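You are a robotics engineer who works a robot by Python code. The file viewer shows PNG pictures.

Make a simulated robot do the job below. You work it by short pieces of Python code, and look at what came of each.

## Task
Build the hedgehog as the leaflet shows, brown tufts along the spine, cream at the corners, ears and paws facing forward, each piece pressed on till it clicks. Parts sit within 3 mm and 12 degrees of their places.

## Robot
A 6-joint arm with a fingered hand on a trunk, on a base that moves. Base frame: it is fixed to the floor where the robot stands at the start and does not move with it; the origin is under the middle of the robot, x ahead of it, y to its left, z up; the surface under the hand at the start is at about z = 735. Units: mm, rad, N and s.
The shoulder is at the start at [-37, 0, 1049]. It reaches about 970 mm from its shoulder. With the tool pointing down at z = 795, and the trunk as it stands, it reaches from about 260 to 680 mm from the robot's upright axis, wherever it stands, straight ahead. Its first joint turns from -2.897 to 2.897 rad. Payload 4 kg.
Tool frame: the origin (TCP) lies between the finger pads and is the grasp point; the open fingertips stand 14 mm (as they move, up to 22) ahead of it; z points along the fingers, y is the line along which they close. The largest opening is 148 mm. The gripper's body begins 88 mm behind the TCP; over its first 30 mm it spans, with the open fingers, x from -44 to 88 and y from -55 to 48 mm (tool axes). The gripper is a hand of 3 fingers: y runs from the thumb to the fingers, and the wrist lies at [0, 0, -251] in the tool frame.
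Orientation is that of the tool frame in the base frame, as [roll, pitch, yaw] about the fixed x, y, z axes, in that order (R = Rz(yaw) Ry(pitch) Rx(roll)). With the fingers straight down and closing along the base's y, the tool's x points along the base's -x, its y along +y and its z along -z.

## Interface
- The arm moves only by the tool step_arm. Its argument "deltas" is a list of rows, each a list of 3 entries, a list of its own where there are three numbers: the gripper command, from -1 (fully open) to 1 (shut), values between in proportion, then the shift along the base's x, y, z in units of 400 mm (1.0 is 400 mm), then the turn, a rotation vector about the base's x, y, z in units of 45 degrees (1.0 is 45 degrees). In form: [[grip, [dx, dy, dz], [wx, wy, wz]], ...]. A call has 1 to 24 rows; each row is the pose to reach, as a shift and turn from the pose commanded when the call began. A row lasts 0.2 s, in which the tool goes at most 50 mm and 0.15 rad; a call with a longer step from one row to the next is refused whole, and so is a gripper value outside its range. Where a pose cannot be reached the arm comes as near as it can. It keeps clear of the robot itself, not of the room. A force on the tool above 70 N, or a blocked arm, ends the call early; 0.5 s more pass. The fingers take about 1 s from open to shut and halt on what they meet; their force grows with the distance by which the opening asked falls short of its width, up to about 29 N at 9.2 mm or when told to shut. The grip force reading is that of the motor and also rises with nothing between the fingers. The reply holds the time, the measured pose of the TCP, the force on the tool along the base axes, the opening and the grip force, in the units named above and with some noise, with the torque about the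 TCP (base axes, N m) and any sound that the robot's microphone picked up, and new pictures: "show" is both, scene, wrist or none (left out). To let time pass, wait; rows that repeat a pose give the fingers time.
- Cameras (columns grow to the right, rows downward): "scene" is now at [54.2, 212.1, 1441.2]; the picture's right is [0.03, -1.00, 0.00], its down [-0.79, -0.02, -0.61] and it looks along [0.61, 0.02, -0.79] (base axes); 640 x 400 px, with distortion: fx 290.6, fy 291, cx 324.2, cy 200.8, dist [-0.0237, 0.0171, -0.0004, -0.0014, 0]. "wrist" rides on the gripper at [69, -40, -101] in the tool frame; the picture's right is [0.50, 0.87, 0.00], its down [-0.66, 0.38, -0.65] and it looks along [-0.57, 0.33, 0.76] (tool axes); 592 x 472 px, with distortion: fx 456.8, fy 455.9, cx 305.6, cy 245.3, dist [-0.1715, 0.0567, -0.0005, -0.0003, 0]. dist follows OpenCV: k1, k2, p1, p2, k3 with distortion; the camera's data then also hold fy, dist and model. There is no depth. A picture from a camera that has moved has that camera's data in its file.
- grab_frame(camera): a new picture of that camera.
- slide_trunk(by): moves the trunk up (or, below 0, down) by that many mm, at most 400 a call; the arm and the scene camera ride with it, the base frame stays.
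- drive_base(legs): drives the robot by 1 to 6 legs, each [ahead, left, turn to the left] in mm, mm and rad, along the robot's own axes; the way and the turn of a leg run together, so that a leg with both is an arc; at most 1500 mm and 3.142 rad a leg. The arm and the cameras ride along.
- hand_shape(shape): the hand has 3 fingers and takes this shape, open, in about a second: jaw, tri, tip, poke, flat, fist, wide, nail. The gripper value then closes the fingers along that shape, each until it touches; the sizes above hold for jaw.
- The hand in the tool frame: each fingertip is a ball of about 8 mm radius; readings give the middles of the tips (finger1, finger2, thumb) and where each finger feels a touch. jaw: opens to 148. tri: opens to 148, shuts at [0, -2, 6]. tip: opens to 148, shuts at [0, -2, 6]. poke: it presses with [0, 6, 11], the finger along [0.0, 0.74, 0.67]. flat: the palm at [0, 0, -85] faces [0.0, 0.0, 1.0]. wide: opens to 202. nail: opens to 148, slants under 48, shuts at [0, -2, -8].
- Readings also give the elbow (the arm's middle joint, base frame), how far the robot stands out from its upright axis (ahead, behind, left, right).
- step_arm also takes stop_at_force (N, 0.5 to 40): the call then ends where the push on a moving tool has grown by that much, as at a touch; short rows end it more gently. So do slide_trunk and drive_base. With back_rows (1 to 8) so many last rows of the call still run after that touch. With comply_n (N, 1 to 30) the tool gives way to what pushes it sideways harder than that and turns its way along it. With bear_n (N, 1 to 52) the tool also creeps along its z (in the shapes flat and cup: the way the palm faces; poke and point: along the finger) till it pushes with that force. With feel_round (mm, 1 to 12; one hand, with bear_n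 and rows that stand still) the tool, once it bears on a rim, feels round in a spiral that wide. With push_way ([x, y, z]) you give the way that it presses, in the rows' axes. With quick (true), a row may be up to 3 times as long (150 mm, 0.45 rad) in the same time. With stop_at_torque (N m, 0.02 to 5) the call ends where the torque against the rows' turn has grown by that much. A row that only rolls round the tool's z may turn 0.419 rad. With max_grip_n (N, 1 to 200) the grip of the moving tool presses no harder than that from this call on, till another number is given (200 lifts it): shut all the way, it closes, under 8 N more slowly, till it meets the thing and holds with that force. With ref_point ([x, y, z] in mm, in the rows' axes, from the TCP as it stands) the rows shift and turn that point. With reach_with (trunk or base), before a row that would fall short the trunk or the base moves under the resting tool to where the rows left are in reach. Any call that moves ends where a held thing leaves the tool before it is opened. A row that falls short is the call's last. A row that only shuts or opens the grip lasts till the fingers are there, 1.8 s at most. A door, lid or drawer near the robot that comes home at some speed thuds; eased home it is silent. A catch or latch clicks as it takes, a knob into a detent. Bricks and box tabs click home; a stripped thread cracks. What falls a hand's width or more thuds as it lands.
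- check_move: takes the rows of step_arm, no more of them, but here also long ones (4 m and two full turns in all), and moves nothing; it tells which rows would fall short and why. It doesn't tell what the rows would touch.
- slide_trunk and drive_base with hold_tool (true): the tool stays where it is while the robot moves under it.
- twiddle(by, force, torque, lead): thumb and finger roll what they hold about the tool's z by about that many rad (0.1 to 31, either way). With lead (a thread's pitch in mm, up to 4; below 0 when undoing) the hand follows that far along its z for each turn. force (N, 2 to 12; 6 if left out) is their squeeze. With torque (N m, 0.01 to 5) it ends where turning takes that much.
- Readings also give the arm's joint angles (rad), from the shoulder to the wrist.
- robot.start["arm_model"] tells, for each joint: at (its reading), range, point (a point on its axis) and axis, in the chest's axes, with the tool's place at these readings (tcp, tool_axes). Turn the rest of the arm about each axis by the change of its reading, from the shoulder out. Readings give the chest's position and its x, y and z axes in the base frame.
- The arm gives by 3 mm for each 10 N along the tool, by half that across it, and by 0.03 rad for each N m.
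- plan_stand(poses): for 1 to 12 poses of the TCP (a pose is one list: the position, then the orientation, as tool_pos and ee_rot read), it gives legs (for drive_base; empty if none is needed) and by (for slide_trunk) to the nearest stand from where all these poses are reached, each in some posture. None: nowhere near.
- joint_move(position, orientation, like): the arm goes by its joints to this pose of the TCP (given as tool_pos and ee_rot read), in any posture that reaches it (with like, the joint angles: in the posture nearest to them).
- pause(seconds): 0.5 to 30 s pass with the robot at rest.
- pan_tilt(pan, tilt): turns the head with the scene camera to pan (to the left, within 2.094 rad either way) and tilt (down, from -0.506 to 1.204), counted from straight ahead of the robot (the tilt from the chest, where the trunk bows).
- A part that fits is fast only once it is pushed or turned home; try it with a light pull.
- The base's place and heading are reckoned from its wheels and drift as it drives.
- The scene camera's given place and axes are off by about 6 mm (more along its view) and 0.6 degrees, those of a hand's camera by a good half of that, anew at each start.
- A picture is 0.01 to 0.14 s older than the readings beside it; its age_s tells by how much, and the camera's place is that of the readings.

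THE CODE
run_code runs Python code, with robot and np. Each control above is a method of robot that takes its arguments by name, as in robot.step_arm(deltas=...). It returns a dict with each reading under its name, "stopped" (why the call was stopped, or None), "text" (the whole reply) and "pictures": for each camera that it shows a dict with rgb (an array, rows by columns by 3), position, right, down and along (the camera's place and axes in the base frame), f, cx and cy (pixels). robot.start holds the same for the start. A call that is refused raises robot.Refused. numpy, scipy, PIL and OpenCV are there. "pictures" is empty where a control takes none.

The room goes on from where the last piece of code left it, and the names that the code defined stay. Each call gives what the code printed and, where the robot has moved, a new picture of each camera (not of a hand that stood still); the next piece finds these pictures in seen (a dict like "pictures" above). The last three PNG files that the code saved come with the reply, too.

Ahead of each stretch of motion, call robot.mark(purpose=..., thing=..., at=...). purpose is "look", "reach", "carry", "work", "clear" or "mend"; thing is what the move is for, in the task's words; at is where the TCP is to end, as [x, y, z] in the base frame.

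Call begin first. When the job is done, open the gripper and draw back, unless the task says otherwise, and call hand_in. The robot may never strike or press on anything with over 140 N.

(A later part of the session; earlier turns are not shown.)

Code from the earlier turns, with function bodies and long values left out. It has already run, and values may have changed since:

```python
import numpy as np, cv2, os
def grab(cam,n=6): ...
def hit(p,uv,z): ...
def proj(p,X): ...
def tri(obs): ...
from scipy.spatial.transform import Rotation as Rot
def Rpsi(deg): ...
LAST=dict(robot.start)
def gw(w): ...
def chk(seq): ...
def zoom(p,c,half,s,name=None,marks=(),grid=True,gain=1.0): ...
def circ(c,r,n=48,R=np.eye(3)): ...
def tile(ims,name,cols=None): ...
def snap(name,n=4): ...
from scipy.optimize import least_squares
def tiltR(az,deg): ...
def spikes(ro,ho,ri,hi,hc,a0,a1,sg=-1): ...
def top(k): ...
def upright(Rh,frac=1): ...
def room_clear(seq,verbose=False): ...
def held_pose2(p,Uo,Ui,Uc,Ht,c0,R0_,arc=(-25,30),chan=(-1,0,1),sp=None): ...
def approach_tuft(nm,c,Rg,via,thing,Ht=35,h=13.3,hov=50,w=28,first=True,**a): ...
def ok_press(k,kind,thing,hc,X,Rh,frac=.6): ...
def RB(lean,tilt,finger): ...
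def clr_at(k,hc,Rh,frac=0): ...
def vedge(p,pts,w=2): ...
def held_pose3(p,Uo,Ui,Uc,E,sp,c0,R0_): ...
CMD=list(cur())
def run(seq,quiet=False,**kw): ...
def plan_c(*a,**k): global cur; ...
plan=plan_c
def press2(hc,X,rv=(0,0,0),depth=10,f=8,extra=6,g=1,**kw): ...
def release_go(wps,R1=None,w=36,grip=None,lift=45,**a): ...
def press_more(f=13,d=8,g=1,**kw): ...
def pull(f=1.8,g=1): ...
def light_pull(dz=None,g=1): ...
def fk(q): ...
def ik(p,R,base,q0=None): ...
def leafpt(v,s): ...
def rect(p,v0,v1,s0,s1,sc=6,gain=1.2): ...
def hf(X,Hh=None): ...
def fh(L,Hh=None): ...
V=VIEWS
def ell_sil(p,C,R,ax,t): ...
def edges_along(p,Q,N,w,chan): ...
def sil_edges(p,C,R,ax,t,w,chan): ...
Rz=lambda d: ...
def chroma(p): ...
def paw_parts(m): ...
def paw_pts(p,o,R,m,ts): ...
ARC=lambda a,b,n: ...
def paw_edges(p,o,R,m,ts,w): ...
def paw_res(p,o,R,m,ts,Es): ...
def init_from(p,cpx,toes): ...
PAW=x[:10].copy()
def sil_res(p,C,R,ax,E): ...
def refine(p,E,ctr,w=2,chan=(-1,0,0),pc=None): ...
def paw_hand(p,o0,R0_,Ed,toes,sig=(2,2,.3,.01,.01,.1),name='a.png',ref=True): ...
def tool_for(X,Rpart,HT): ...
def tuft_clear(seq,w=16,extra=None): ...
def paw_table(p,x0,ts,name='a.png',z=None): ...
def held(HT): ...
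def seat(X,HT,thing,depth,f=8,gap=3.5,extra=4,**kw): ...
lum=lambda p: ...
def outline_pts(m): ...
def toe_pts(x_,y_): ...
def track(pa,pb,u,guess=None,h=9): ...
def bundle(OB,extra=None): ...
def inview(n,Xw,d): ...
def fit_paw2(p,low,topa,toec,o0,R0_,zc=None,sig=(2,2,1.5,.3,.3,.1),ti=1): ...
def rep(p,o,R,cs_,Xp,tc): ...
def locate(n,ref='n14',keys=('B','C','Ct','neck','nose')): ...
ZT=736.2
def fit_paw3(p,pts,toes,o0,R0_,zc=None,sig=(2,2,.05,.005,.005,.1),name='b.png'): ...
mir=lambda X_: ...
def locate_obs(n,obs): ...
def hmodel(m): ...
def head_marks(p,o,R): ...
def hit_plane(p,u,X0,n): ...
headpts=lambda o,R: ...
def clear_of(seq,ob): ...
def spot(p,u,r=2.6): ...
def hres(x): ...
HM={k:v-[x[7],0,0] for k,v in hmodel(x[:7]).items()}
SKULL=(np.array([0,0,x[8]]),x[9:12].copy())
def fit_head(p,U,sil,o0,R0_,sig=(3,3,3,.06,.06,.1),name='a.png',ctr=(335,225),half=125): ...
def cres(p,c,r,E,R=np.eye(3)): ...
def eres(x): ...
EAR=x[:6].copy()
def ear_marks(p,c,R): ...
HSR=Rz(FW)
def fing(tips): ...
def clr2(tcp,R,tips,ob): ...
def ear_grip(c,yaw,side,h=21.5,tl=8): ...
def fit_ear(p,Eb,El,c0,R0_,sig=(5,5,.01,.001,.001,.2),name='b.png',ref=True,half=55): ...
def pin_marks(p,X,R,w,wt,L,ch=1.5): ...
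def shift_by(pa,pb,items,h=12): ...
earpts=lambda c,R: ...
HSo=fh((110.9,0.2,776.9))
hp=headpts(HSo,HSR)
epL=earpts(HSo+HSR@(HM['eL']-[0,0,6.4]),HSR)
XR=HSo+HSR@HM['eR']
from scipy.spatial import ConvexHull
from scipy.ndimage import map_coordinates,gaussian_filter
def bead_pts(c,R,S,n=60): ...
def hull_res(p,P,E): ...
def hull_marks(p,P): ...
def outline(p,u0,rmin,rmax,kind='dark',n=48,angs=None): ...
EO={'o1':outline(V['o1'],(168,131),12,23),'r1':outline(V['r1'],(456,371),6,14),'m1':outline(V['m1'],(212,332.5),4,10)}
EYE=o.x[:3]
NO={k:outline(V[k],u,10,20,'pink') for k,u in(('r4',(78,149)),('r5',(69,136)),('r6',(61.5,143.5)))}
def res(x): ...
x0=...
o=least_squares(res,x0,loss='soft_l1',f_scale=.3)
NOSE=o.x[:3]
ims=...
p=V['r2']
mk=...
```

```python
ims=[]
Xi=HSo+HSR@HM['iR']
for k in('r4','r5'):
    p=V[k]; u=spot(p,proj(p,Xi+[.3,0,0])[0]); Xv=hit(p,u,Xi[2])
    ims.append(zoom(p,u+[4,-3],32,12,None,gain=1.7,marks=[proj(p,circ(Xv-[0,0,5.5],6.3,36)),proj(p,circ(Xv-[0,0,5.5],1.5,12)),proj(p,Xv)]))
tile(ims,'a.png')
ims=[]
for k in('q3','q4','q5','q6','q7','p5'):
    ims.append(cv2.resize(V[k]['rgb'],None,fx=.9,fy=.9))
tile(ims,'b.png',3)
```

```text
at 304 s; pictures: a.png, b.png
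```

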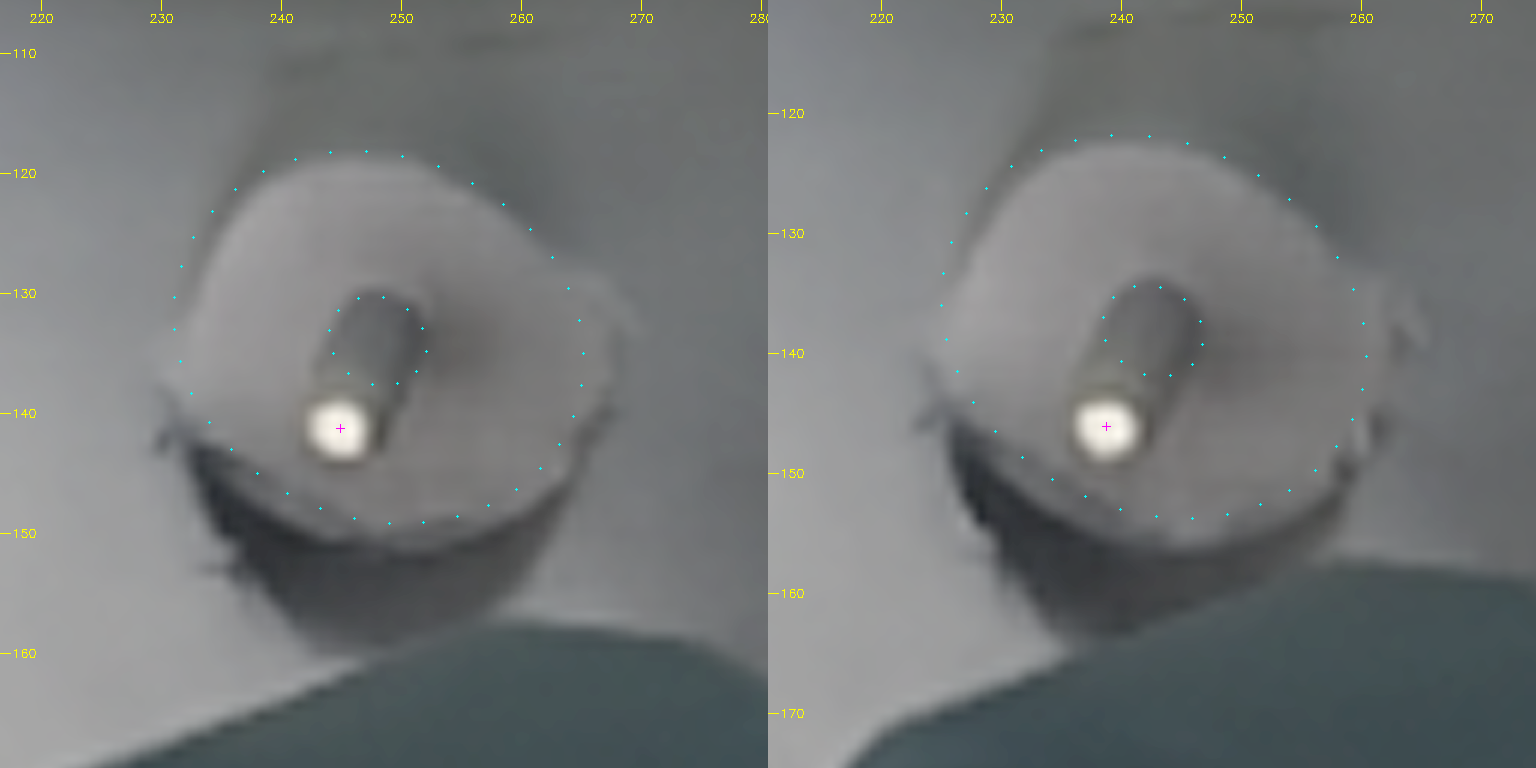

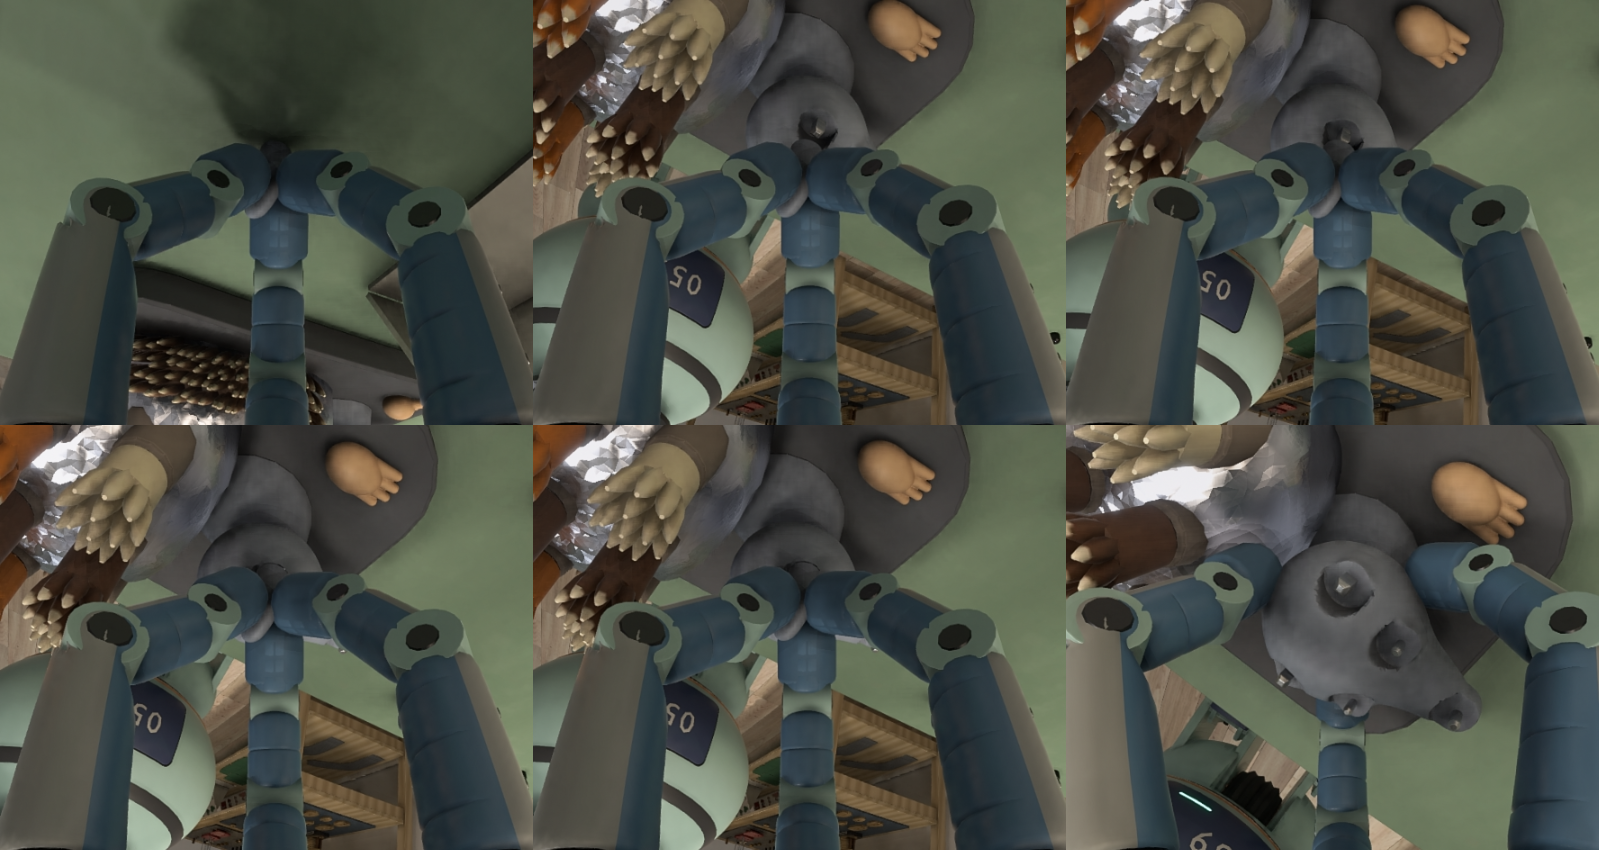

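```python
AZT=np.radians([-90,30,150]); ETOOL=np.c_[np.cos(AZT),np.sin(AZT),0*AZT]
def fmodel(rs):
    """ball centres (tool frame) and radii; rs = radius of each tip ball centre"""
    P=[];Rr=[]
    for i,rb in enumerate(rs):
        r=rb-1.5; k=(r-15)/15
        ch=[(rb,5),(25.5+12.6*k,-13.6-k),(46+9.6*k,-39.2-3*k),(40,-90)] if i==0 else [(rb,5),(31.4+12.8*k,-9.2-1.7*k),(44.7+9.1*k,-39.8-3*k),(40,-90)]
        for (a,b),rad in zip(zip(ch[:-1],ch[1:]),(9.5,10,11)):
            for t in np.linspace(0,1,7): q=np.array(a)*(1-t)+np.array(b)*t; P.append(ETOOL[i]*q[0]+[0,0,q[1]]); Rr.append(rad)
    return np.array(P),np.array(Rr)
def ell_d(P,C,ax):
    ax=np.array(ax,float); q=(P-C)/ax; k0=np.linalg.norm(q,axis=-1); k1=np.linalg.norm(q/ax,axis=-1); return k0*(k0-1)/k1
def cyl_d(P,c,r,z0,z1):
    a=np.hypot(P[...,0]-c[0],P[...,1]-c[1])-r; b=np.maximum(z0-P[...,2],P[...,2]-z1); return np.where((a>0)&(b>0),np.hypot(a,b),np.maximum(a,b))
from scipy.spatial import cKDTree
_t=np.array([[EAR[1]+EAR[3]*np.cos(a)*np.cos(b),EAR[4]*np.sin(a)*np.cos(b),EAR[2]+EAR[5]*np.sin(b)] for a in np.linspace(0,6.28,50) for b in np.linspace(-1.2,1.55,30)])
LEAF=cKDTree(np.vstack([_t+[-3.6,s*19.4,33.6] for s in(1,-1)]))
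def head_d(P,other_eye=None):
    """distances (head frame) to skull, ears, snout, pins"""
    d={'skull':ell_d(P,SKULL[0],SKULL[1]),'ear':np.minimum(LEAF.query(P)[0],np.minimum(cyl_d(P,(-3.6,19.4),5.9,30,44),cyl_d(P,(-3.6,-19.4),5.9,30,44))),
       'snout':np.min([np.linalg.norm(P-[x,0,z],axis=-1)-r for x,z,r in((20,19,17),(28,18,14),(36,17.5,11),(45,17,8))],axis=0),'npin':cyl_d(P,(47.2,0),2,20,30.2)}
    return d
DC=np.array([0,0,5.6]); LL=14.2
def grip3(psi,taz,tl,L=LL,zmin=9.5):
    n=np.array([np.sin(np.radians(tl))*np.cos(np.radians(taz)),np.sin(np.radians(tl))*np.sin(np.radians(taz)),np.cos(np.radians(tl))])
    ax=np.cross([0,0,1],n); Rt=Rot.from_rotvec(ax/max(np.linalg.norm(ax),1e-9)*np.radians(tl)).as_matrix(); R=Rt@Rpsi(psi); e=ETOOL@R.T
    lam=np.radians(np.arange(0,70,.25)); zz=DC[2]+L*(np.cos(lam)*e[:,2].min()+np.sin(lam)*n[2]); l=lam[np.argmax(zz>=zmin)]
    tcp=DC+L*np.sin(l)*n-R@[0,0,5]; return tcp,R,L*np.cos(l),np.degrees(l)
seat=np.array([18.25,13.4,34.0])
def deficit(tcp,R,rs,seat):
    P,Rr=fmodel(rs); W=seat+tcp+P@R.T; zs=np.arange(0,16,.25); d=head_d(W[None]+zs[:,None,None]*[0,0,1.])
    out={k:(zs[np.where(((v-Rr).min(1)<0))[0].max()] if ((v-Rr).min(1)<0).any() else 0) for k,v in d.items()}; return out
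for tl in(0,10,15,20,25,30,35,40):
    best=[]
    for psi in range(0,360,6):
        for taz in (range(-30,91,10) if tl else [0]):
            tcp,R,rb,l=grip3(psi,taz,tl); d=deficit(tcp,R,[rb]*3,seat); best.append((max(d.values()),round(l,1),psi,taz,{k:float(v) for k,v in d.items() if v}))
    best.sort(key=lambda b:(b[0]+b[1]*.05)); print(tl,best[:3])
```

```text
0 [(np.float64(9.5), np.float64(16.0), 216, 0, {'skull': 9.5, 'ear': 7.75, 'snout': 0.75}), (np.float64(10.0), np.float64(16.0), 330, 0, {'skull': 10.0, 'snout': 0.5}), (np.float64(10.25), np.float64(16.0), 324, 0, {'skull': 10.25, 'ear': 0.75})]
10 [(np.float64(4.5), np.float64(25.0), 222, 40, {'skull': 4.5, 'ear': 2.0}), (np.float64(4.5), np.float64(26.0), 228, 20, {'skull': 4.5, 'ear': 4.25}), (np.float64(4.75), np.float64(23.0), 222, 60, {'skull': 4.75, 'ear': 4.0})]
15 [(np.float64(1.5), np.float64(31.0), 234, 30, {'skull': 1.5, 'ear': 1.0}), (np.float64(2.0), np.float64(30.0), 228, 40, {'skull': 2.0, 'ear': 0.75}), (np.float64(2.0), np.float64(30.8), 228, 30, {'skull': 2.0})]
20 [(0, np.float64(33.5), 228, 50, {}), (np.float64(0.0), np.float64(33.5), 252, 10, {}), (0, np.float64(34.8), 108, 40, {})]
25 [(0, np.float64(31.0), 102, 70, {}), (0, np.float64(31.0), 222, 70, {}), (0, np.float64(31.0), 342, 70, {})]
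30 [(0, np.float64(34.0), 60, 30, {}), (0, np.float64(34.0), 90, 60, {}), (0, np.float64(34.0), 180, 30, {})]
35 [(0, np.float64(37.8), 60, 30, {}), (0, np.float64(37.8), 90, 60, {}), (0, np.float64(37.8), 180, 30, {})]
40 [(0, np.float64(42.2), 30, 0, {}), (0, np.float64(42.2), 60, 30, {}), (0, np.float64(42.2), 90, 60, {})]
at 304 s; pictures: none, as the robot has not moved
```

```python
res3=[]
for tl in(0,4,8,12,15,18,21,24):
    for psi in range(0,360,6):
        for taz in (range(0,121,10) if tl else [0]):
            tcp,R,rb,l=grip3(psi,taz,tl); d=deficit(tcp,R,[rb]*3,seat); res3.append((l,max(d.values()),tl,psi,taz,{k:float(v) for k,v in d.items() if v}))
for lm in(18,20,22,24,26,28,30,32):
    c_=sorted([r_ for r_ in res3 if r_[0]<=lm],key=lambda b:b[1]); print(lm,[(round(float(b[0]),1),float(b[1]))+b[2:] for b in c_[:2]])
def grip2(psi,taz,tl,third,L=LL,zmin=9.5):
    R=tiltR(taz,tl)@Rpsi(psi); ij=[i for i in range(3) if i!=third]
    ax=R@(ETOOL[ij[0]]-ETOOL[ij[1]]); ax/=np.linalg.norm(ax); up=np.array([0,0,1.])-ax*ax[2]; up/=np.linalg.norm(up)
    for l in np.radians(np.arange(0,70,.5)):
        rb=L*np.cos(l)/np.cos(np.radians(30)); mid=DC+up*L*np.sin(l); tcp=mid-R@((ETOOL[ij[0]]+ETOOL[ij[1]])/2*rb+[0,0,5])
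        rs=[rb]*3; rs[third]=rb-1; T=tcp+(ETOOL*np.array(rs)[:,None]+[0,0,5])@R.T
        if T[:,2].min()>=zmin: break
    return tcp,R,rs,np.degrees(l)
res2=[]
for third in range(3):
  for tl in(0,6,12,18,24):
    for psi in range(0,360,8):
        for taz in (range(-90,151,20) if tl else [0]):
            tcp,R,rs,l=grip2(psi,taz,tl,third)
            if l>34: continue
            d=deficit(tcp,R,rs,seat); res2.append((l,max(d.values()),third,tl,psi,taz,{k:float(v) for k,v in d.items() if v}))
for lm in(17,20,22,24,26,28,30):
    c_=sorted([r_ for r_ in res2 if r_[0]<=lm],key=lambda b:b[1]); print(lm,[(round(float(b[0]),1),float(b[1]))+b[2:] for b in c_[:2]])
```

```text
18 [(18.0, 8.5, 4, 90, 60, {'skull': 8.5, 'ear': 6.75}), (18.0, 8.5, 4, 210, 60, {'skull': 8.5, 'ear': 6.75})]
20 [(20.0, 7.75, 4, 96, 10, {'skull': 7.75, 'ear': 5.75}), (20.0, 7.75, 4, 96, 20, {'skull': 7.75, 'ear': 6.0})]
22 [(22.0, 6.0, 8, 96, 50, {'skull': 6.0}), (22.0, 6.0, 8, 216, 50, {'skull': 6.0})]
24 [(23.5, 4.75, 12, 96, 60, {'skull': 4.75}), (23.5, 4.75, 12, 216, 60, {'skull': 4.75})]
26 [(26.0, 3.0, 18, 90, 60, {'skull': 3.0}), (26.0, 3.0, 18, 210, 60, {'skull': 3.0})]
28 [(27.8, 2.0, 21, 90, 60, {'skull': 2.0}), (27.8, 2.0, 21, 210, 60, {'skull': 2.0})]
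30 [(29.8, 0.75, 24, 270, 0, {'skull': 0.25, 'snout': 0.75}), (29.5, 1.0, 21, 264, 0, {'skull': 0.75, 'ear': 1.0, 'snout': 0.5})]
32 [(32.0, 0.0, 21, 264, 10, {}), (31.8, 0.0, 24, 96, 60, {})]
17 [(16.0, 3.5, 1, 0, 232, 0, {'skull': 3.5, 'snout': 1.75}), (16.0, 4.75, 0, 0, 104, 0, {'skull': 4.75, 'snout': 1.75})]
20 [(16.0, 3.5, 1, 0, 232, 0, {'skull': 3.5, 'snout': 1.75}), (20.0, 4.0, 0, 18, 312, 30, {'skull': 4.0, 'ear': 4.0, 'snout': 0.5})]
22 [(22.0, 1.0, 1, 6, 232, 90, {'skull': 1.0}), (22.0, 1.0, 1, 6, 232, 110, {'skull': 1.0})]
24 [(23.0, 1.0, 1, 6, 232, 70, {'skull': 1.0}), (22.0, 1.0, 1, 6, 232, 90, {'skull': 1.0})]
26 [(26.0, 0.0, 1, 6, 240, 30, {}), (25.0, 0.5, 1, 6, 240, 10, {'skull': 0.5})]
28 [(28.0, 0.0, 0, 12, 104, 90, {}), (28.0, 0.0, 0, 12, 104, 110, {})]
30 [(28.0, 0.0, 0, 12, 104, 90, {}), (28.0, 0.0, 0, 12, 104, 110, {})]
at 304 s; pictures: none, as the robot has not moved
```

```python
print(PAW)
for k in ['n%d'%i for i in range(1,19)]+['o%d'%i for i in range(1,8)]:
    p=V[k]; T=p['tips']; c=T.mean(0); print(k,p['tcp'].round(1),'tilt %.0f'%np.degrees(np.arccos(-p['Rt'][2,2])),'r',np.linalg.norm(T[:,:2]-c[:2],axis=1).round(1),'tip z',(p['tcp']+T@p['Rt'].T)[:,2].round(1)-ZT)
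ims=[zoom(V[k],(305,200),70,2.8 if False else 3,None,gain=1.3) for k in ['n2','n3','n4','n5','n6','n7','o3','o4','o5']]
tile(ims,'a.png',3)
```

```text
[12.46  9.42  8.77  6.15 18.73  7.48 21.5   2.56  2.76  2.25]
n1 [623.3 608.7 799.2] tilt 0 r [28.  28.1 27.6] tip z [57.8 56.4 56.9]
n2 [624.8 612.8 753. ] tilt 0 r [22.6 22.8 23.5] tip z [11.5 11.2 11.1]
n3 [626.4 610.8 752.4] tilt 0 r [14.6 14.5 14. ] tip z [11.5 10.1 12.2]
n4 [343.7 282.8 797.1] tilt 0 r [ 8.6  9.9 10.6] tip z [59.4 57.4 56.7]
n5 [343.7 282.8 797.1] tilt 0 r [ 8.6  9.9 10.6] tip z [59.4 57.4 56.7]
n6 [352.2 203.  759.3] tilt 0 r [ 8.4 10.  10.5] tip z [21.5 19.6 19.5]
n7 [352.5 202.7 759.4] tilt 0 r [26.4 24.3 25. ] tip z [17.4 17.1 17.6]
n8 [357.2 181.4 759.1] tilt 0 r [23.5 23.3 24.5] tip z [17.9 16.8 17.3]
n9 [352.4 192.8 749.2] tilt 0 r [16.3 16.  17.2] tip z [10.4 10.4  9.4]
n10 [352.5 192.7 749.6] tilt 0 r [16.7 15.8 16.6] tip z [8.8 9.9 8.8]
n11 [346.  281.1 791.4] tilt 0 r [14.2 14.8 15. ] tip z [50.8 50.2 50.2]
n12 [346.5 280.5 778.2] tilt 0 r [14.  15.  14.9] tip z [37.8 37.9 37. ]
n13 [342.8 282.2 777.1] tilt 0 r [14.7 14.4 15.3] tip z [36.2 36.8 36. ]
n14 [341.7 282.3 777.6] tilt 0 r [13.8 15.8 15.3] tip z [37.1 37.3 36.5]
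n15 [342.  283.  776.4] tilt 0 r [15.1 15.2 16. ] tip z [35.2 36.  35.3]
n16 [342.1 284.2 771.5] tilt 0 r [15.7 15.4 16.7] tip z [31.7 30.8 30. ]
n17 [342.3 284.  773.2] tilt 0 r [14.8 15.1 15.8] tip z [32.8 32.3 31.7]
n18 [341.2 281.8 775.3] tilt 0 r [13.8 13.9 14.9] tip z [35.6 34.7 35.3]
o1 [405.1 -56.9 792.2] tilt 0 r [25.7 25.7 26.3] tip z [50.2 50.2 49.7]
o2 [407.3 -63.6 750.1] tilt 0 r [22.6 22.  22.7] tip z [8.7 8.1 8.6]
o3 [407.1 -62.3 749.6] tilt 0 r [15.8 16.9 15.8] tip z [8.  7.7 9.1]
o4 [436.7 302.9 791.3] tilt 0 r [15.5 15.6 14.3] tip z [49.7 48.8 49.9]
o5 [440.8 301.7 780.2] tilt 0 r [15.5 15.6 14.3] tip z [38.7 37.8 38.9]
o6 [440.  303.3 771.4] tilt 0 r [15.6 15.4 15.7] tip z [29.8 28.6 30. ]
o7 [440.5 303.4 772.7] tilt 0 r [15.6 16.1 14.8] tip z [31.1 30.3 31.5]
at 304 s; pictures: a.png
```

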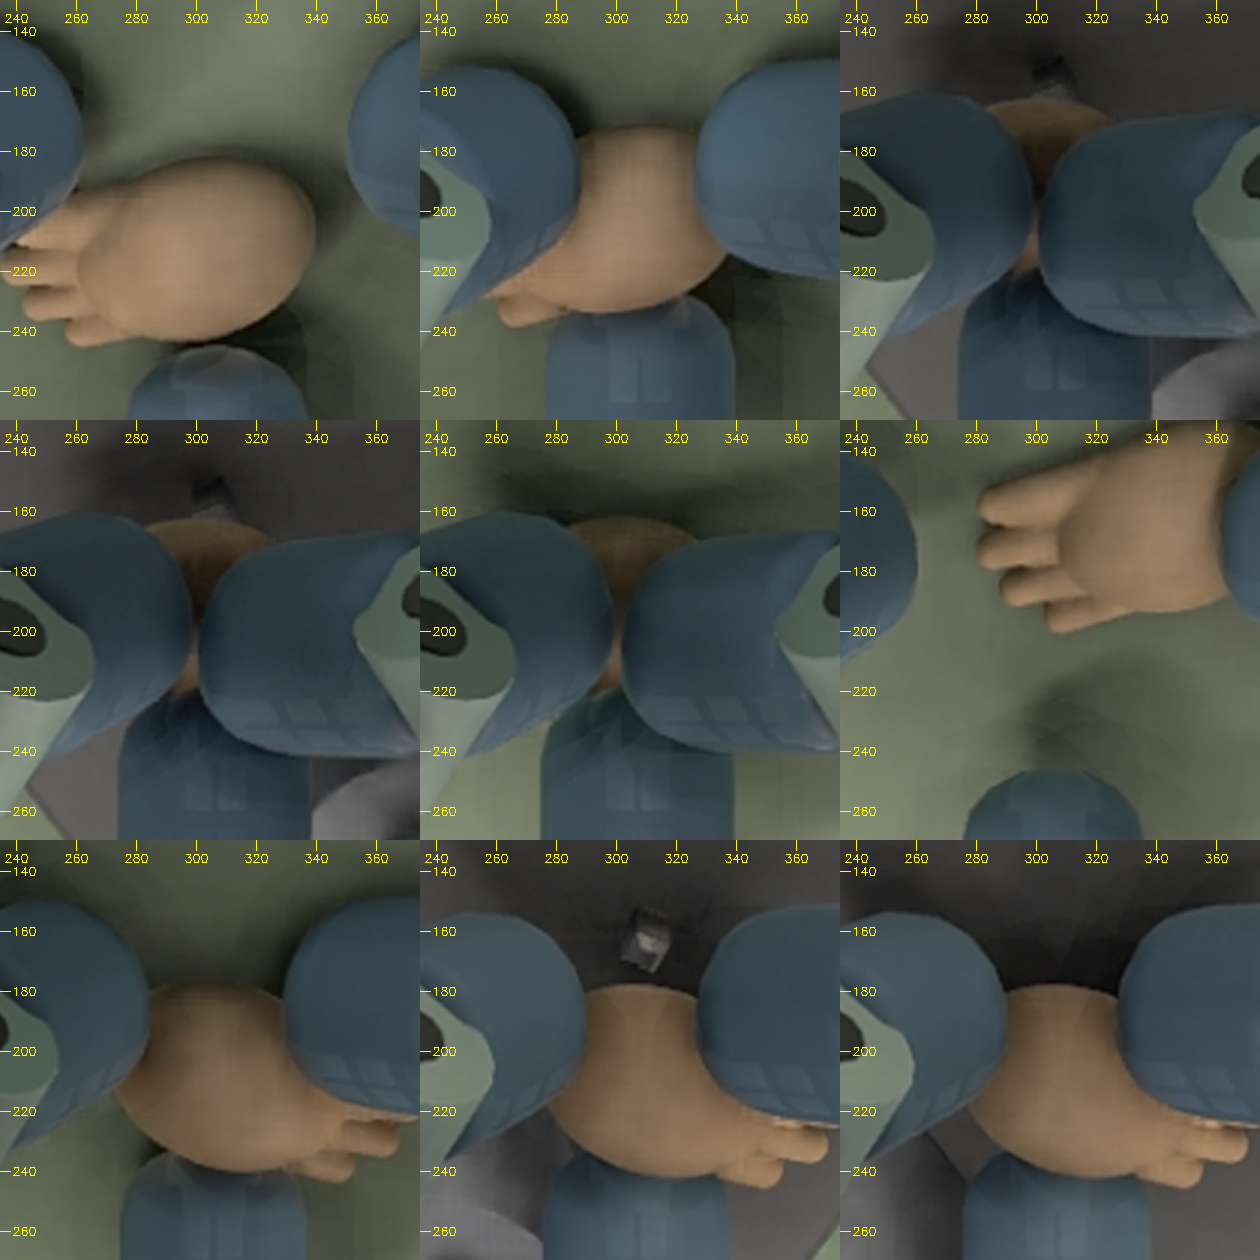

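```python
base=LAST['robot x, y, heading']
print([ (j['range']) for j in robot.start['arm_model']['joints']] if 'joints' in robot.start['arm_model'] else robot.start['arm_model'].keys())
def seat_pose(side,tl,dpsi=0,zmin=9.5):
    psi=(210+dpsi) if side>0 else (90-dpsi); taz=(60+dpsi)*side
    tcp,R,rb,l=grip3(psi,taz,tl,zmin=zmin); s=seat*[1,side,1]
    return HSo+HSR@(s+tcp),HSR@R,rb,l,deficit(tcp,R,[rb]*3,s)
for side in(-1,1):
    for tl in(16,20,24):
        for dp in(-6,0,6,12):
            pp,RR,rb,l,d=seat_pose(side,tl,dp,10)
            print(side,tl,dp,'lat',round(l,1),'rb %.1f'%rb,{k:float(v) for k,v in d.items() if v},ik(pp,RR,base) if dp==0 else '')
print(LAST['joint angles'])
pp,RR,*_=seat_pose(-1,20,3)
seq=plan([CMD[0]+[0,0,50],pp+[0,0,40],pp],RR,v=30); print(chk(seq))
```

```text
dict_keys(['at', 'range', 'point', 'axis', 'slides', 'tcp', 'tool_axes'])
-1 16 -6 lat 27.0 rb 12.7 {'skull': 3.5} 
-1 16 0 lat 27.0 rb 12.7 {'skull': 3.25} (array([ 0.23,  0.18,  0.  ,  2.48,  1.19,  0.23, -2.89]), 0.0)
-1 16 6 lat 27.0 rb 12.7 {'skull': 3.0} 
-1 16 12 lat 27.0 rb 12.7 {'skull': 2.5, 'ear': 10.5} 
-1 20 -6 lat 29.2 rb 12.4 {'skull': 2.0} 
-1 20 0 lat 29.2 rb 12.4 {'skull': 2.0} (array([ 0.27,  0.18,  0.  ,  2.52,  1.57,  0.28, -3.31]), 0.0)
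-1 20 6 lat 29.2 rb 12.4 {'skull': 1.5} 
-1 20 12 lat 29.2 rb 12.4 {'skull': 1.25, 'ear': 7.5} 
-1 24 -6 lat 32.0 rb 12.0 {'skull': 0.5} 
-1 24 0 lat 32.0 rb 12.0 {'skull': 0.5} (array([ 0.31,  0.19,  0.  ,  2.56, -1.32, -0.35, -0.46]), 0.0)
-1 24 6 lat 32.0 rb 12.0 {'skull': 0.25} 
-1 24 12 lat 32.0 rb 12.0 {} 
1 16 -6 lat 27.0 rb 12.7 {'skull': 3.5} 
1 16 0 lat 27.0 rb 12.7 {'skull': 3.25} (array([0.17, 0.41, 0.  , 1.98, 0.19, 0.84, 2.36]), 0.0)
1 16 6 lat 27.0 rb 12.7 {'skull': 3.0} 
1 16 12 lat 27.0 rb 12.7 {'skull': 2.5, 'ear': 3.5} 
1 20 -6 lat 29.2 rb 12.4 {'skull': 2.0} 
1 20 0 lat 29.2 rb 12.4 {'skull': 2.0} (array([0.18, 0.45, 0.  , 1.93, 0.21, 0.92, 2.33]), 0.0)
1 20 6 lat 29.2 rb 12.4 {'skull': 1.5} 
1 20 12 lat 29.2 rb 12.4 {'skull': 1.25, 'ear': 2.25} 
1 24 -6 lat 32.0 rb 12.0 {'skull': 0.5} 
1 24 0 lat 32.0 rb 12.0 {'skull': 0.5} (array([0.2 , 0.49, 0.  , 1.87, 0.22, 1.01, 2.32]), 0.0)
1 24 6 lat 32.0 rb 12.0 {'skull': 0.25} 
1 24 12 lat 32.0 rb 12.0 {} 
[-0.056, 0.169, 0.0, 2.381, -0.344, 0.342, -1.208]
5 rows; would fall short: row 5 (row 5: joint 6 at its end (1 is at the shoulder); short by 6.0 mm and 0.035 rad; another posture of the arm reaches the last pose; with reach_with the robot looks for a place from which the rows are in reach)
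would fall short: row 5 (row 5: joint 6 at its end (1 is at the shoulder); short by 6.0 mm and 0.035 rad; another posture of the arm reaches the last pose; with reach_with the robot looks for a place from which the rows are in reach)
fingertips at the last pose, as now bent (base frame): [[371.0, 280.0, 823.0], [386.0, 282.0, 827.0], [381.0, 266.0, 821.0]]
at 304 s; pictures: scene, wrist
```

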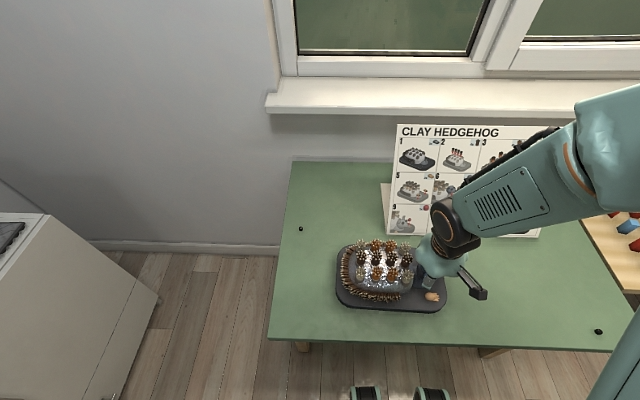

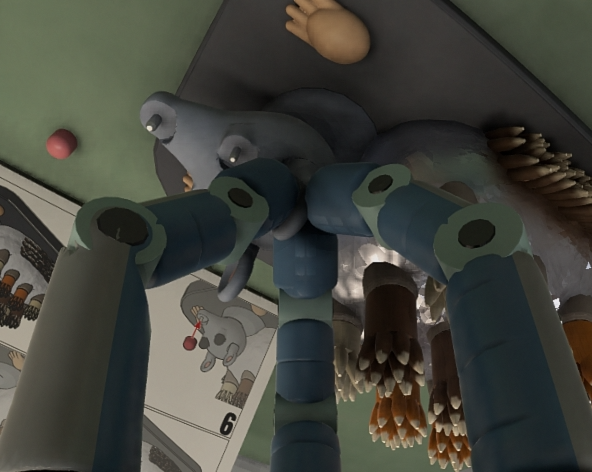

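```python
print(robot.start['arm_model']['range'],robot.start['arm_model']['slides'])
print(LAST['chest position'],LAST['trunk travel left (down, up)'],robot.start['chest position'],robot.start['chest axes'],robot.start['trunk travel left (down, up)'])
E2=np.array([368.2,-93.8,ZT]); E1=np.array([457,635,ZT]); NS=np.array([499.5,218.4,ZT])
for dz in(0,60,100,140,180):
    print('trunk down',dz)
    for side in(-1,1):
        pp,RR,rb,l,d=seat_pose(side,21,3,10); print('  ',side,ik(pp+[0,0,dz],RR,base),ik(pp+[0,0,dz+50],RR,base))
    for X,psi in((E2,-10),(E1,-150)):
        tcp,R,rb,l=grip3(psi,psi+210,21); print('   pick',ik(X+tcp+[0,0,dz],R,base))
for bk in(60,100):
    b2=(base[0]-bk*np.cos(base[2]),base[1]-bk*np.sin(base[2]),base[2]); print('back',bk)
    for side in(-1,1):
        pp,RR,rb,l,d=seat_pose(side,21,3,10); print('  ',side,ik(pp,RR,b2),ik(pp+[0,0,50],RR,b2))
```

```text
[[-2.86234, 2.86234], [-1.46608, 2.05949], [0.0, 0.0], [0.03491, 2.56563], [-2.86234, 2.86234], [-2.00713, 2.00713], [-3.00197, 3.00197]] [False, False, False, False, False, False, False]
[-13.6, 218.3, 1054.5] [-200.0, 117.0] [-67.2, 0.7, 1054.7] [[0.9839, 0.0, -0.1788], [0.0, 1.0, 0.0], [0.1788, 0.0, 0.9839]] [-200.0, 117.0]
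trunk down 0
   -1 (array([ 0.26,  0.18,  0.  ,  2.54, -1.42, -0.27, -0.27]), 0.0) (array([ 0.27,  0.02,  0.  ,  2.52,  1.11,  0.31, -2.77]), 0.0)
   1 (array([0.18, 0.46, 0.  , 1.9 , 0.19, 0.95, 2.3 ]), 0.0) (array([0.18, 0.37, 0.  , 1.89, 0.17, 1.06, 2.32]), 0.0)
   pick (array([ 1.15,  0.68,  0.  ,  2.04,  1.19,  0.56, -3.39]), 0.0)
   pick (array([-0.55,  1.12,  0.  ,  0.8 , -0.18,  1.42,  1.91]), 0.0)
trunk down 60
   -1 (array([ 0.27, -0.01,  0.  ,  2.51,  1.01,  0.33, -2.67]), 0.0) (array([ 0.28, -0.15,  0.  ,  2.46,  0.67,  0.46, -2.32]), 0.0)
   1 (array([0.18, 0.35, 0.  , 1.88, 0.17, 1.09, 2.33]), 0.0) (array([0.19, 0.27, 0.  , 1.85, 0.16, 1.2 , 2.35]), 0.0)
   pick (array([ 1.17,  0.54,  0.  ,  2.05,  1.01,  0.62, -3.2 ]), 0.0)
   pick (array([-0.56,  1.02,  0.  ,  0.83, -0.18,  1.5 ,  1.9 ]), 0.0)
trunk down 100
   -1 (array([ 0.28, -0.13,  0.  ,  2.47,  0.72,  0.43, -2.37]), 0.0) (array([ 0.29, -0.24,  0.  ,  2.41,  0.53,  0.58, -2.16]), 0.0)
   1 (array([0.19, 0.28, 0.  , 1.86, 0.16, 1.18, 2.34]), 0.0) (array([0.19, 0.21, 0.  , 1.8 , 0.16, 1.3 , 2.36]), 0.0)
   pick (array([ 1.19,  0.45,  0.  ,  2.05,  0.9 ,  0.68, -3.08]), 0.0)
   pick (array([-0.57,  0.97,  0.  ,  0.82, -0.18,  1.56,  1.89]), 0.0)
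trunk down 140
   -1 (array([ 0.29, -0.22,  0.  ,  2.42,  0.56,  0.55, -2.19]), 0.0) (array([ 0.3 , -0.31,  0.  ,  2.34,  0.45,  0.71, -2.06]), 0.0)
   1 (array([0.19, 0.22, 0.  , 1.82, 0.16, 1.28, 2.36]), 0.0) (array([0.19, 0.16, 0.  , 1.75, 0.15, 1.41, 2.37]), 0.0)
   pick (array([ 1.2 ,  0.37,  0.  ,  2.03,  0.81,  0.75, -2.98]), 0.0)
   pick (array([-0.57,  0.93,  0.  ,  0.79, -0.18,  1.63,  1.89]), 0.0)
trunk down 180
   -1 (array([ 0.3 , -0.29,  0.  ,  2.36,  0.47,  0.67, -2.08]), 0.0) (array([ 0.31, -0.36,  0.  ,  2.26,  0.4 ,  0.83, -1.99]), 0.0)
   1 (array([0.19, 0.17, 0.  , 1.76, 0.15, 1.38, 2.37]), 0.0) (array([0.2 , 0.13, 0.  , 1.68, 0.15, 1.51, 2.39]), 0.0)
   pick (array([ 1.22,  0.3 ,  0.  ,  2.  ,  0.74,  0.84, -2.89]), 0.0)
   pick (array([-0.58,  0.9 ,  0.  ,  0.73, -0.18,  1.72,  1.88]), 0.0)
back 60
   -1 (array([ 0.22,  0.26,  0.  ,  2.36,  1.38,  0.26, -3.01]), 0.0) (array([ 0.22,  0.12,  0.  ,  2.34,  0.91,  0.32, -2.52]), 0.0)
   1 (array([0.16, 0.57, 0.  , 1.67, 0.18, 1.07, 2.34]), 0.0) (array([0.16, 0.49, 0.  , 1.66, 0.17, 1.17, 2.36]), 0.0)
back 100
   -1 (array([ 0.2 ,  0.31,  0.  ,  2.23,  1.14,  0.27, -2.74]), 0.0) (array([ 0.2 ,  0.19,  0.  ,  2.22,  0.78,  0.35, -2.37]), 0.0)
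   1 (array([0.15, 0.65, 0.  , 1.5 , 0.17, 1.16, 2.37]), 0.0) (array([0.15, 0.58, 0.  , 1.49, 0.17, 1.25, 2.39]), 0.0)
at 304 s; pictures: none, as the robot has not moved
```

```python
c_=[]
for k,p in V.items():
    if 'base' not in p or p['rgb'].shape[0]!=472: continue
    X=np.array([p['base'][0],p['base'][1],600.]); d=X-p['position']; d/=np.linalg.norm(d); c_.append((float(d@np.array(p['along'])),k))
c_.sort(reverse=True); print(c_[:14])
print('table edge', [ (hit(V['sc_e'],u,ZT)-[base[0],base[1],0]).round() for u in((270,338),(400,343),(520,348))])
print(robot.plan_stand(poses=[list(pp)+list(Rot.from_matrix(RR).as_euler('xyz')) for pp,RR,*_ in (seat_pose(-1,21,3),seat_pose(1,21,3))]))
ks=[k for _,k in c_[:12:3]]; print(ks)
tile([V[k]['rgb'] for k in ks],'a.png',2)
```

```text
[(0.9609114503526723, 'q4'), (0.9589389147571907, 'q5'), (0.9582223927754707, 'q7'), (0.9581617926414323, 'q6'), (0.9564873269354441, 'p3'), (0.948856257098198, 'q1'), (0.9421967310668897, 'p5'), (0.9417693914151244, 'p4'), (0.9350965823267376, 'm5'), (0.9342641064257142, 'm4'), (0.931781488367729, 'q3'), (0.9315339674733054, 'q2'), (0.9282590728710618, 'm6'), (0.9232306666968731, 'm8')]
table edge [array([116., 377., 736.]), array([181.,  92., 736.]), array([ 239., -167.,  736.])]
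{'stopped': None, 'text': 'legs: []\nby: 0.0', 'legs': [], 'by': 0.0, 'pictures': {}}
['q4', 'q6', 'p5', 'm4']
at 304 s; pictures: scene, wrist, a.png
```

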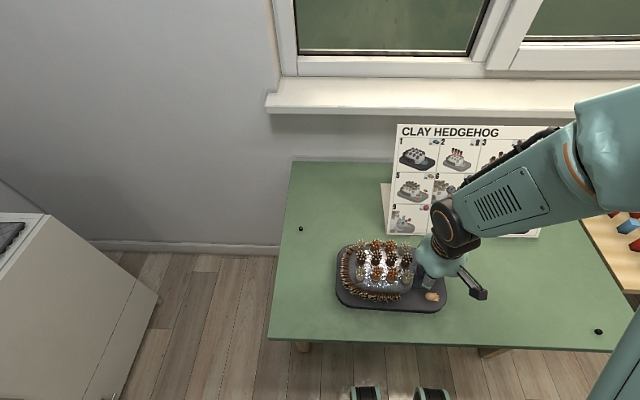

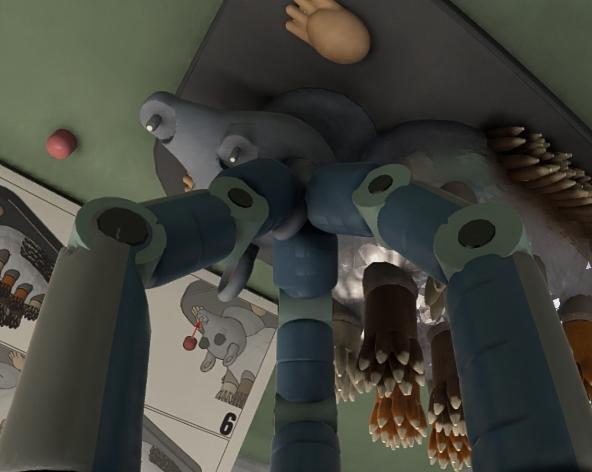

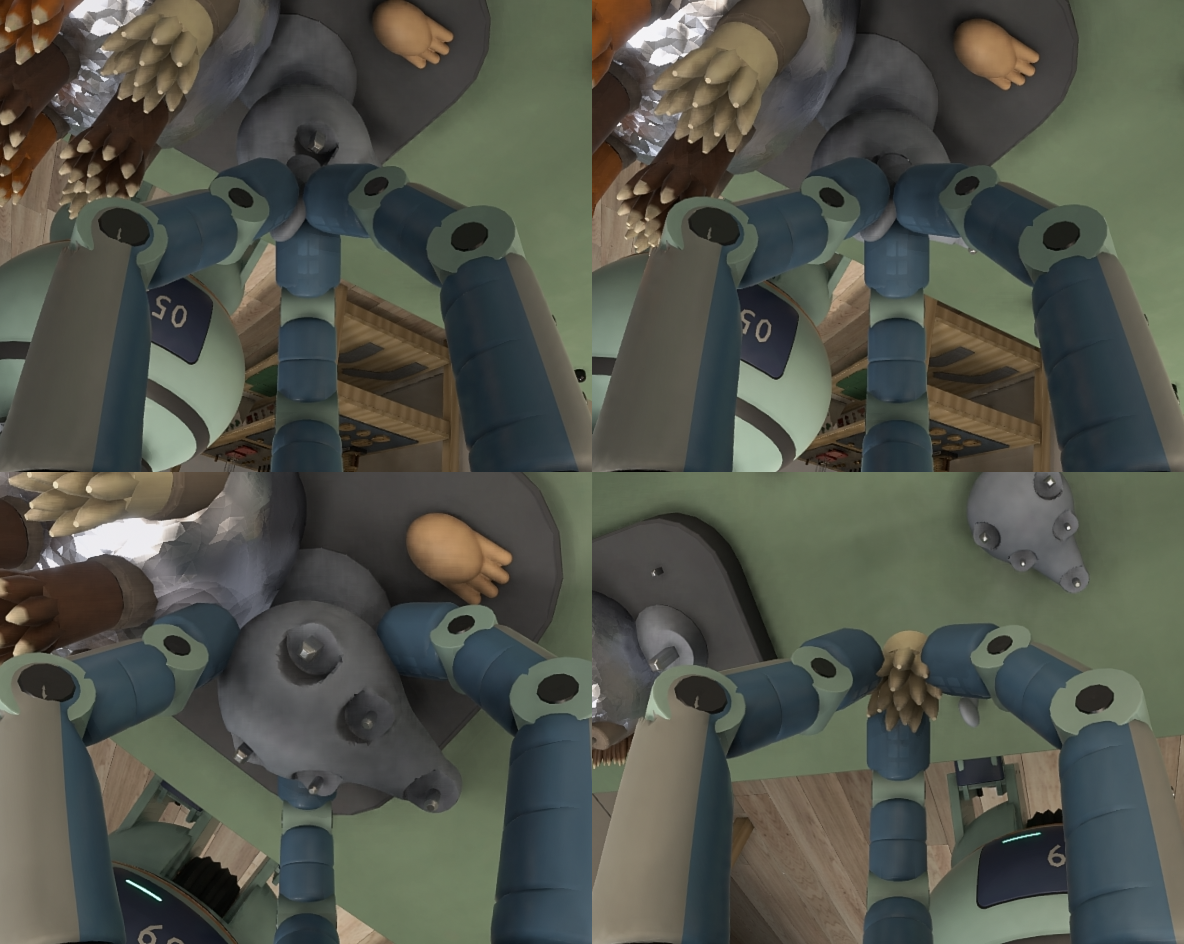

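```python
def rel(p):
    b=p['base']; Rb=Rot.from_euler('z',b[2]).as_matrix(); q=dict(p); q['position']=Rb.T@(np.array(p['position'])-[b[0],b[1],0])
    for k in('right','down','along'): q[k]=Rb.T@np.array(p[k])
    return q
print(V['p5']['base'],V['m4']['base'],V['q4']['base'])
print(tri([(rel(V['p5']),(145,418)),(rel(V['m4']),(429,366))]))
tile([V[k]['rgb'] for k in('q1','p3','m5','m8')],'a.png',2)
for name,b2 in(('left100',(base[0]-100*np.sin(base[2]),base[1]+100*np.cos(base[2]),base[2])),('back130',(base[0]-130*np.cos(base[2]),base[1]-130*np.sin(base[2]),base[2])),('back160',(base[0]-160*np.cos(base[2]),base[1]-160*np.sin(base[2]),base[2]))):
    pp,RR,rb,l,d=seat_pose(-1,21,3,10); print(name,ik(pp,RR,b2),ik(pp+[0,0,50],RR,b2))
    tcp,R,rb,l=grip3(-40,170,21); print('  eye2',ik(E2+tcp,R,b2)); print('  nose',ik(NS+[0,0,15],Rpsi(10),b2))
```

```text
(54.0, 232.7, 0.232) (146.8, 9.6, 0.226) (54.0, 232.7, 0.232)
(array([ 33.22,  36.05, 708.21]), [array([-0.9, -1.3]), array([1.4, 0.4])])
left100 (array([ 0.57,  0.25,  0.  ,  2.42,  1.33,  0.41, -3.28]), 0.0) (array([ 0.58,  0.11,  0.  ,  2.4 ,  1.01,  0.48, -2.95]), 0.0)
  eye2 (array([ 1.18,  0.75,  0.  ,  1.86,  1.18,  0.45, -2.87]), 0.0)
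  nose (array([ 0.44,  0.66,  0.  ,  1.76,  0.14,  0.56, -2.07]), 0.0)
back130 (array([ 0.18,  0.36,  0.  ,  2.13,  0.97,  0.28, -2.55]), 0.0) (array([ 0.19,  0.24,  0.  ,  2.12,  0.69,  0.37, -2.26]), 0.0)
  eye2 (array([ 0.85,  0.67,  0.  ,  1.92,  1.29,  0.29, -2.68]), 0.0)
  nose (array([ 0.2 ,  0.83,  0.  ,  1.35,  0.05,  0.79, -1.74]), 0.0)
back160 (array([ 0.17,  0.4 ,  0.  ,  2.03,  0.82,  0.31, -2.39]), 0.0) (array([ 0.17,  0.3 ,  0.  ,  2.02,  0.61,  0.41, -2.17]), 0.0)
  eye2 (array([ 0.8 ,  0.7 ,  0.  ,  1.85,  1.13,  0.28, -2.48]), 0.0)
  nose (array([ 0.19,  0.9 ,  0.  ,  1.19,  0.04,  0.88, -1.73]), 0.0)
at 304 s; pictures: a.png
```

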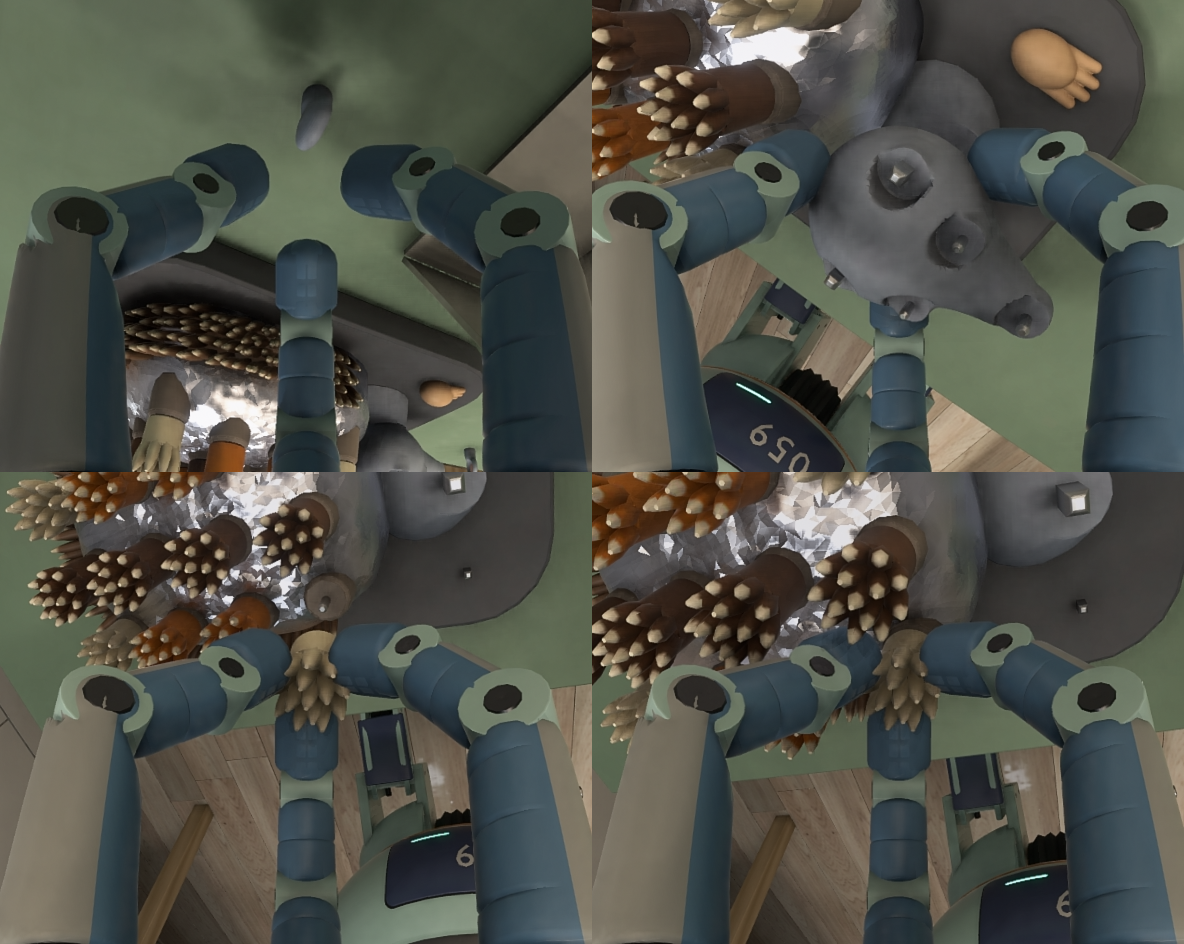

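```python
TL=19
psiE=-38
tcpE,RE,rb,l=grip3(psiE,psiE+210,TL); print(tcpE,rb,l)
hov=E2+tcpE+[0,0,32]
print(ik(hov+[0,0,120],RE,base),ik(E2+tcpE+[0,0,120],RE,base))
p0,Ra=CMD[0].copy(),CMD[1].copy()
robot.mark(purpose="clear",thing="second ear",at=(p0+[0,0,40]).tolist())
s1=[(gw(21),p0-[0,0,.6],Ra)]*2
r=run(s1)
seq=plan([p0+[0,0,55],(p0+hov)/2*[1,1,0]+[0,0,905],hov+[0,0,120]],RE,grip=gw(24),v=40,rot_span=(.2,1),grip_span=(.3,.8),round_=25)
print(clear_of(seq[:8],np.vstack([earpts(XR-[0,0,6.6],HSR),epL])))
chk(seq); room_clear(seq)
r=run(seq[:3],quiet=True)
robot.mark(purpose="reach",thing="first eye",at=(E2+tcpE).tolist())
r=run(seq[3:])
p=snap('s0')
```

```text
[-3.65  0.51 16.32] 12.708067934748756 26.5
(array([ 1.14,  0.27,  0.  ,  2.13,  0.78,  0.56, -2.44]), 0.0) (array([ 1.13,  0.33,  0.  ,  2.15,  0.9 ,  0.49, -2.55]), 0.0)
304.8 | [368.2, 301.9, 837.3] | wrist_for [-0.2, -0.3, 0.8] | moment [-0.01, 0.01, -0.02] | gripper_w 21.6 | finger_fo 0.1 | fingertip [[15.9, 8.7, 4.4], [-15.1, 9.2, 5.7], [0.1, -19.6, 6.1]] | joint ang [-0.056, 0.169, 0.0, 2.381, -0.346, 0.34, -1.208] | psi 14.4 z [ 0.114 -0.073 -0.991]
   >> None ["joints allow a turn about the tool's z of: [4.189, -1.745]", 'stops so far: 1']
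   e [-0.64 -0.91 -0.7 ]
[3, 18, 41, 60, 91, 124, 156, 189]
14 rows; every row is in reach
{}
308.4 | [364.9, -92.1, 906.4] | wrist_for [0.4, -0.9, 0.3] | moment [0.05, -0.01, -0.01] | gripper_w 23.8 | finger_fo 0.1 | fingertip [[17.0, 9.0, 4.5], [-17.3, 10.0, 6.2], [0.4, -20.2, 6.2]] | joint ang [1.131, 0.262, 0.0, 2.126, 0.784, 0.559, -2.428] | psi -39.6 z [ 0.324 -0.044 -0.945]
   >> None ["joints allow a turn about the tool's z of: [5.411, -0.524]", 'stops so far: 1']
   e [0.35 1.19 1.88]
at 308 s; pictures: scene, wrist
```

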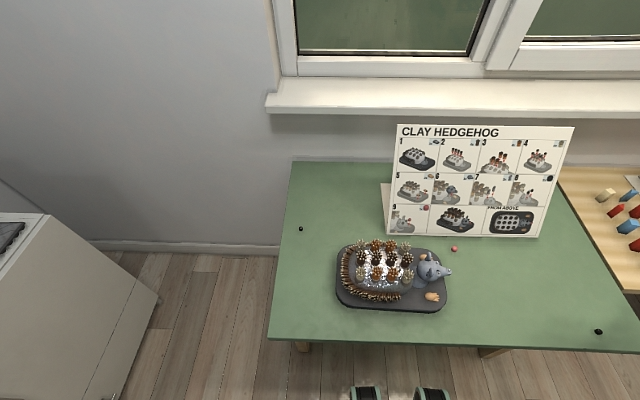

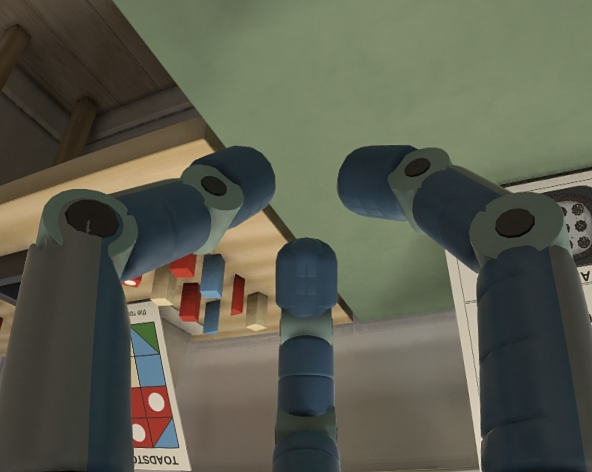

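```python
s=grab('scene',4); V['sc_f']=s
for u,z in(((483,356),0),((303,351),0),((365,387),0),((432,388),0),((365,387),400),((432,388),400)): print(u,z,hit(s,u,z).round())
zoom(s,(400,330),110,4,'a.png',gain=1.5)
zoom(s,(430,275),32,14,'b.png',gain=1.3)
```

```text
(483, 356) 0 [ 463. -174.    0.]
(303, 351) 0 [277. 610.   0.]
(365, 387) 0 [213. 316.   0.]
(432, 388) 0 [281.  42.   0.]
(365, 387) 400 [169. 354. 400.]
(432, 388) 400 [219. 156. 400.]
at 308 s; pictures: a.png, b.png
```

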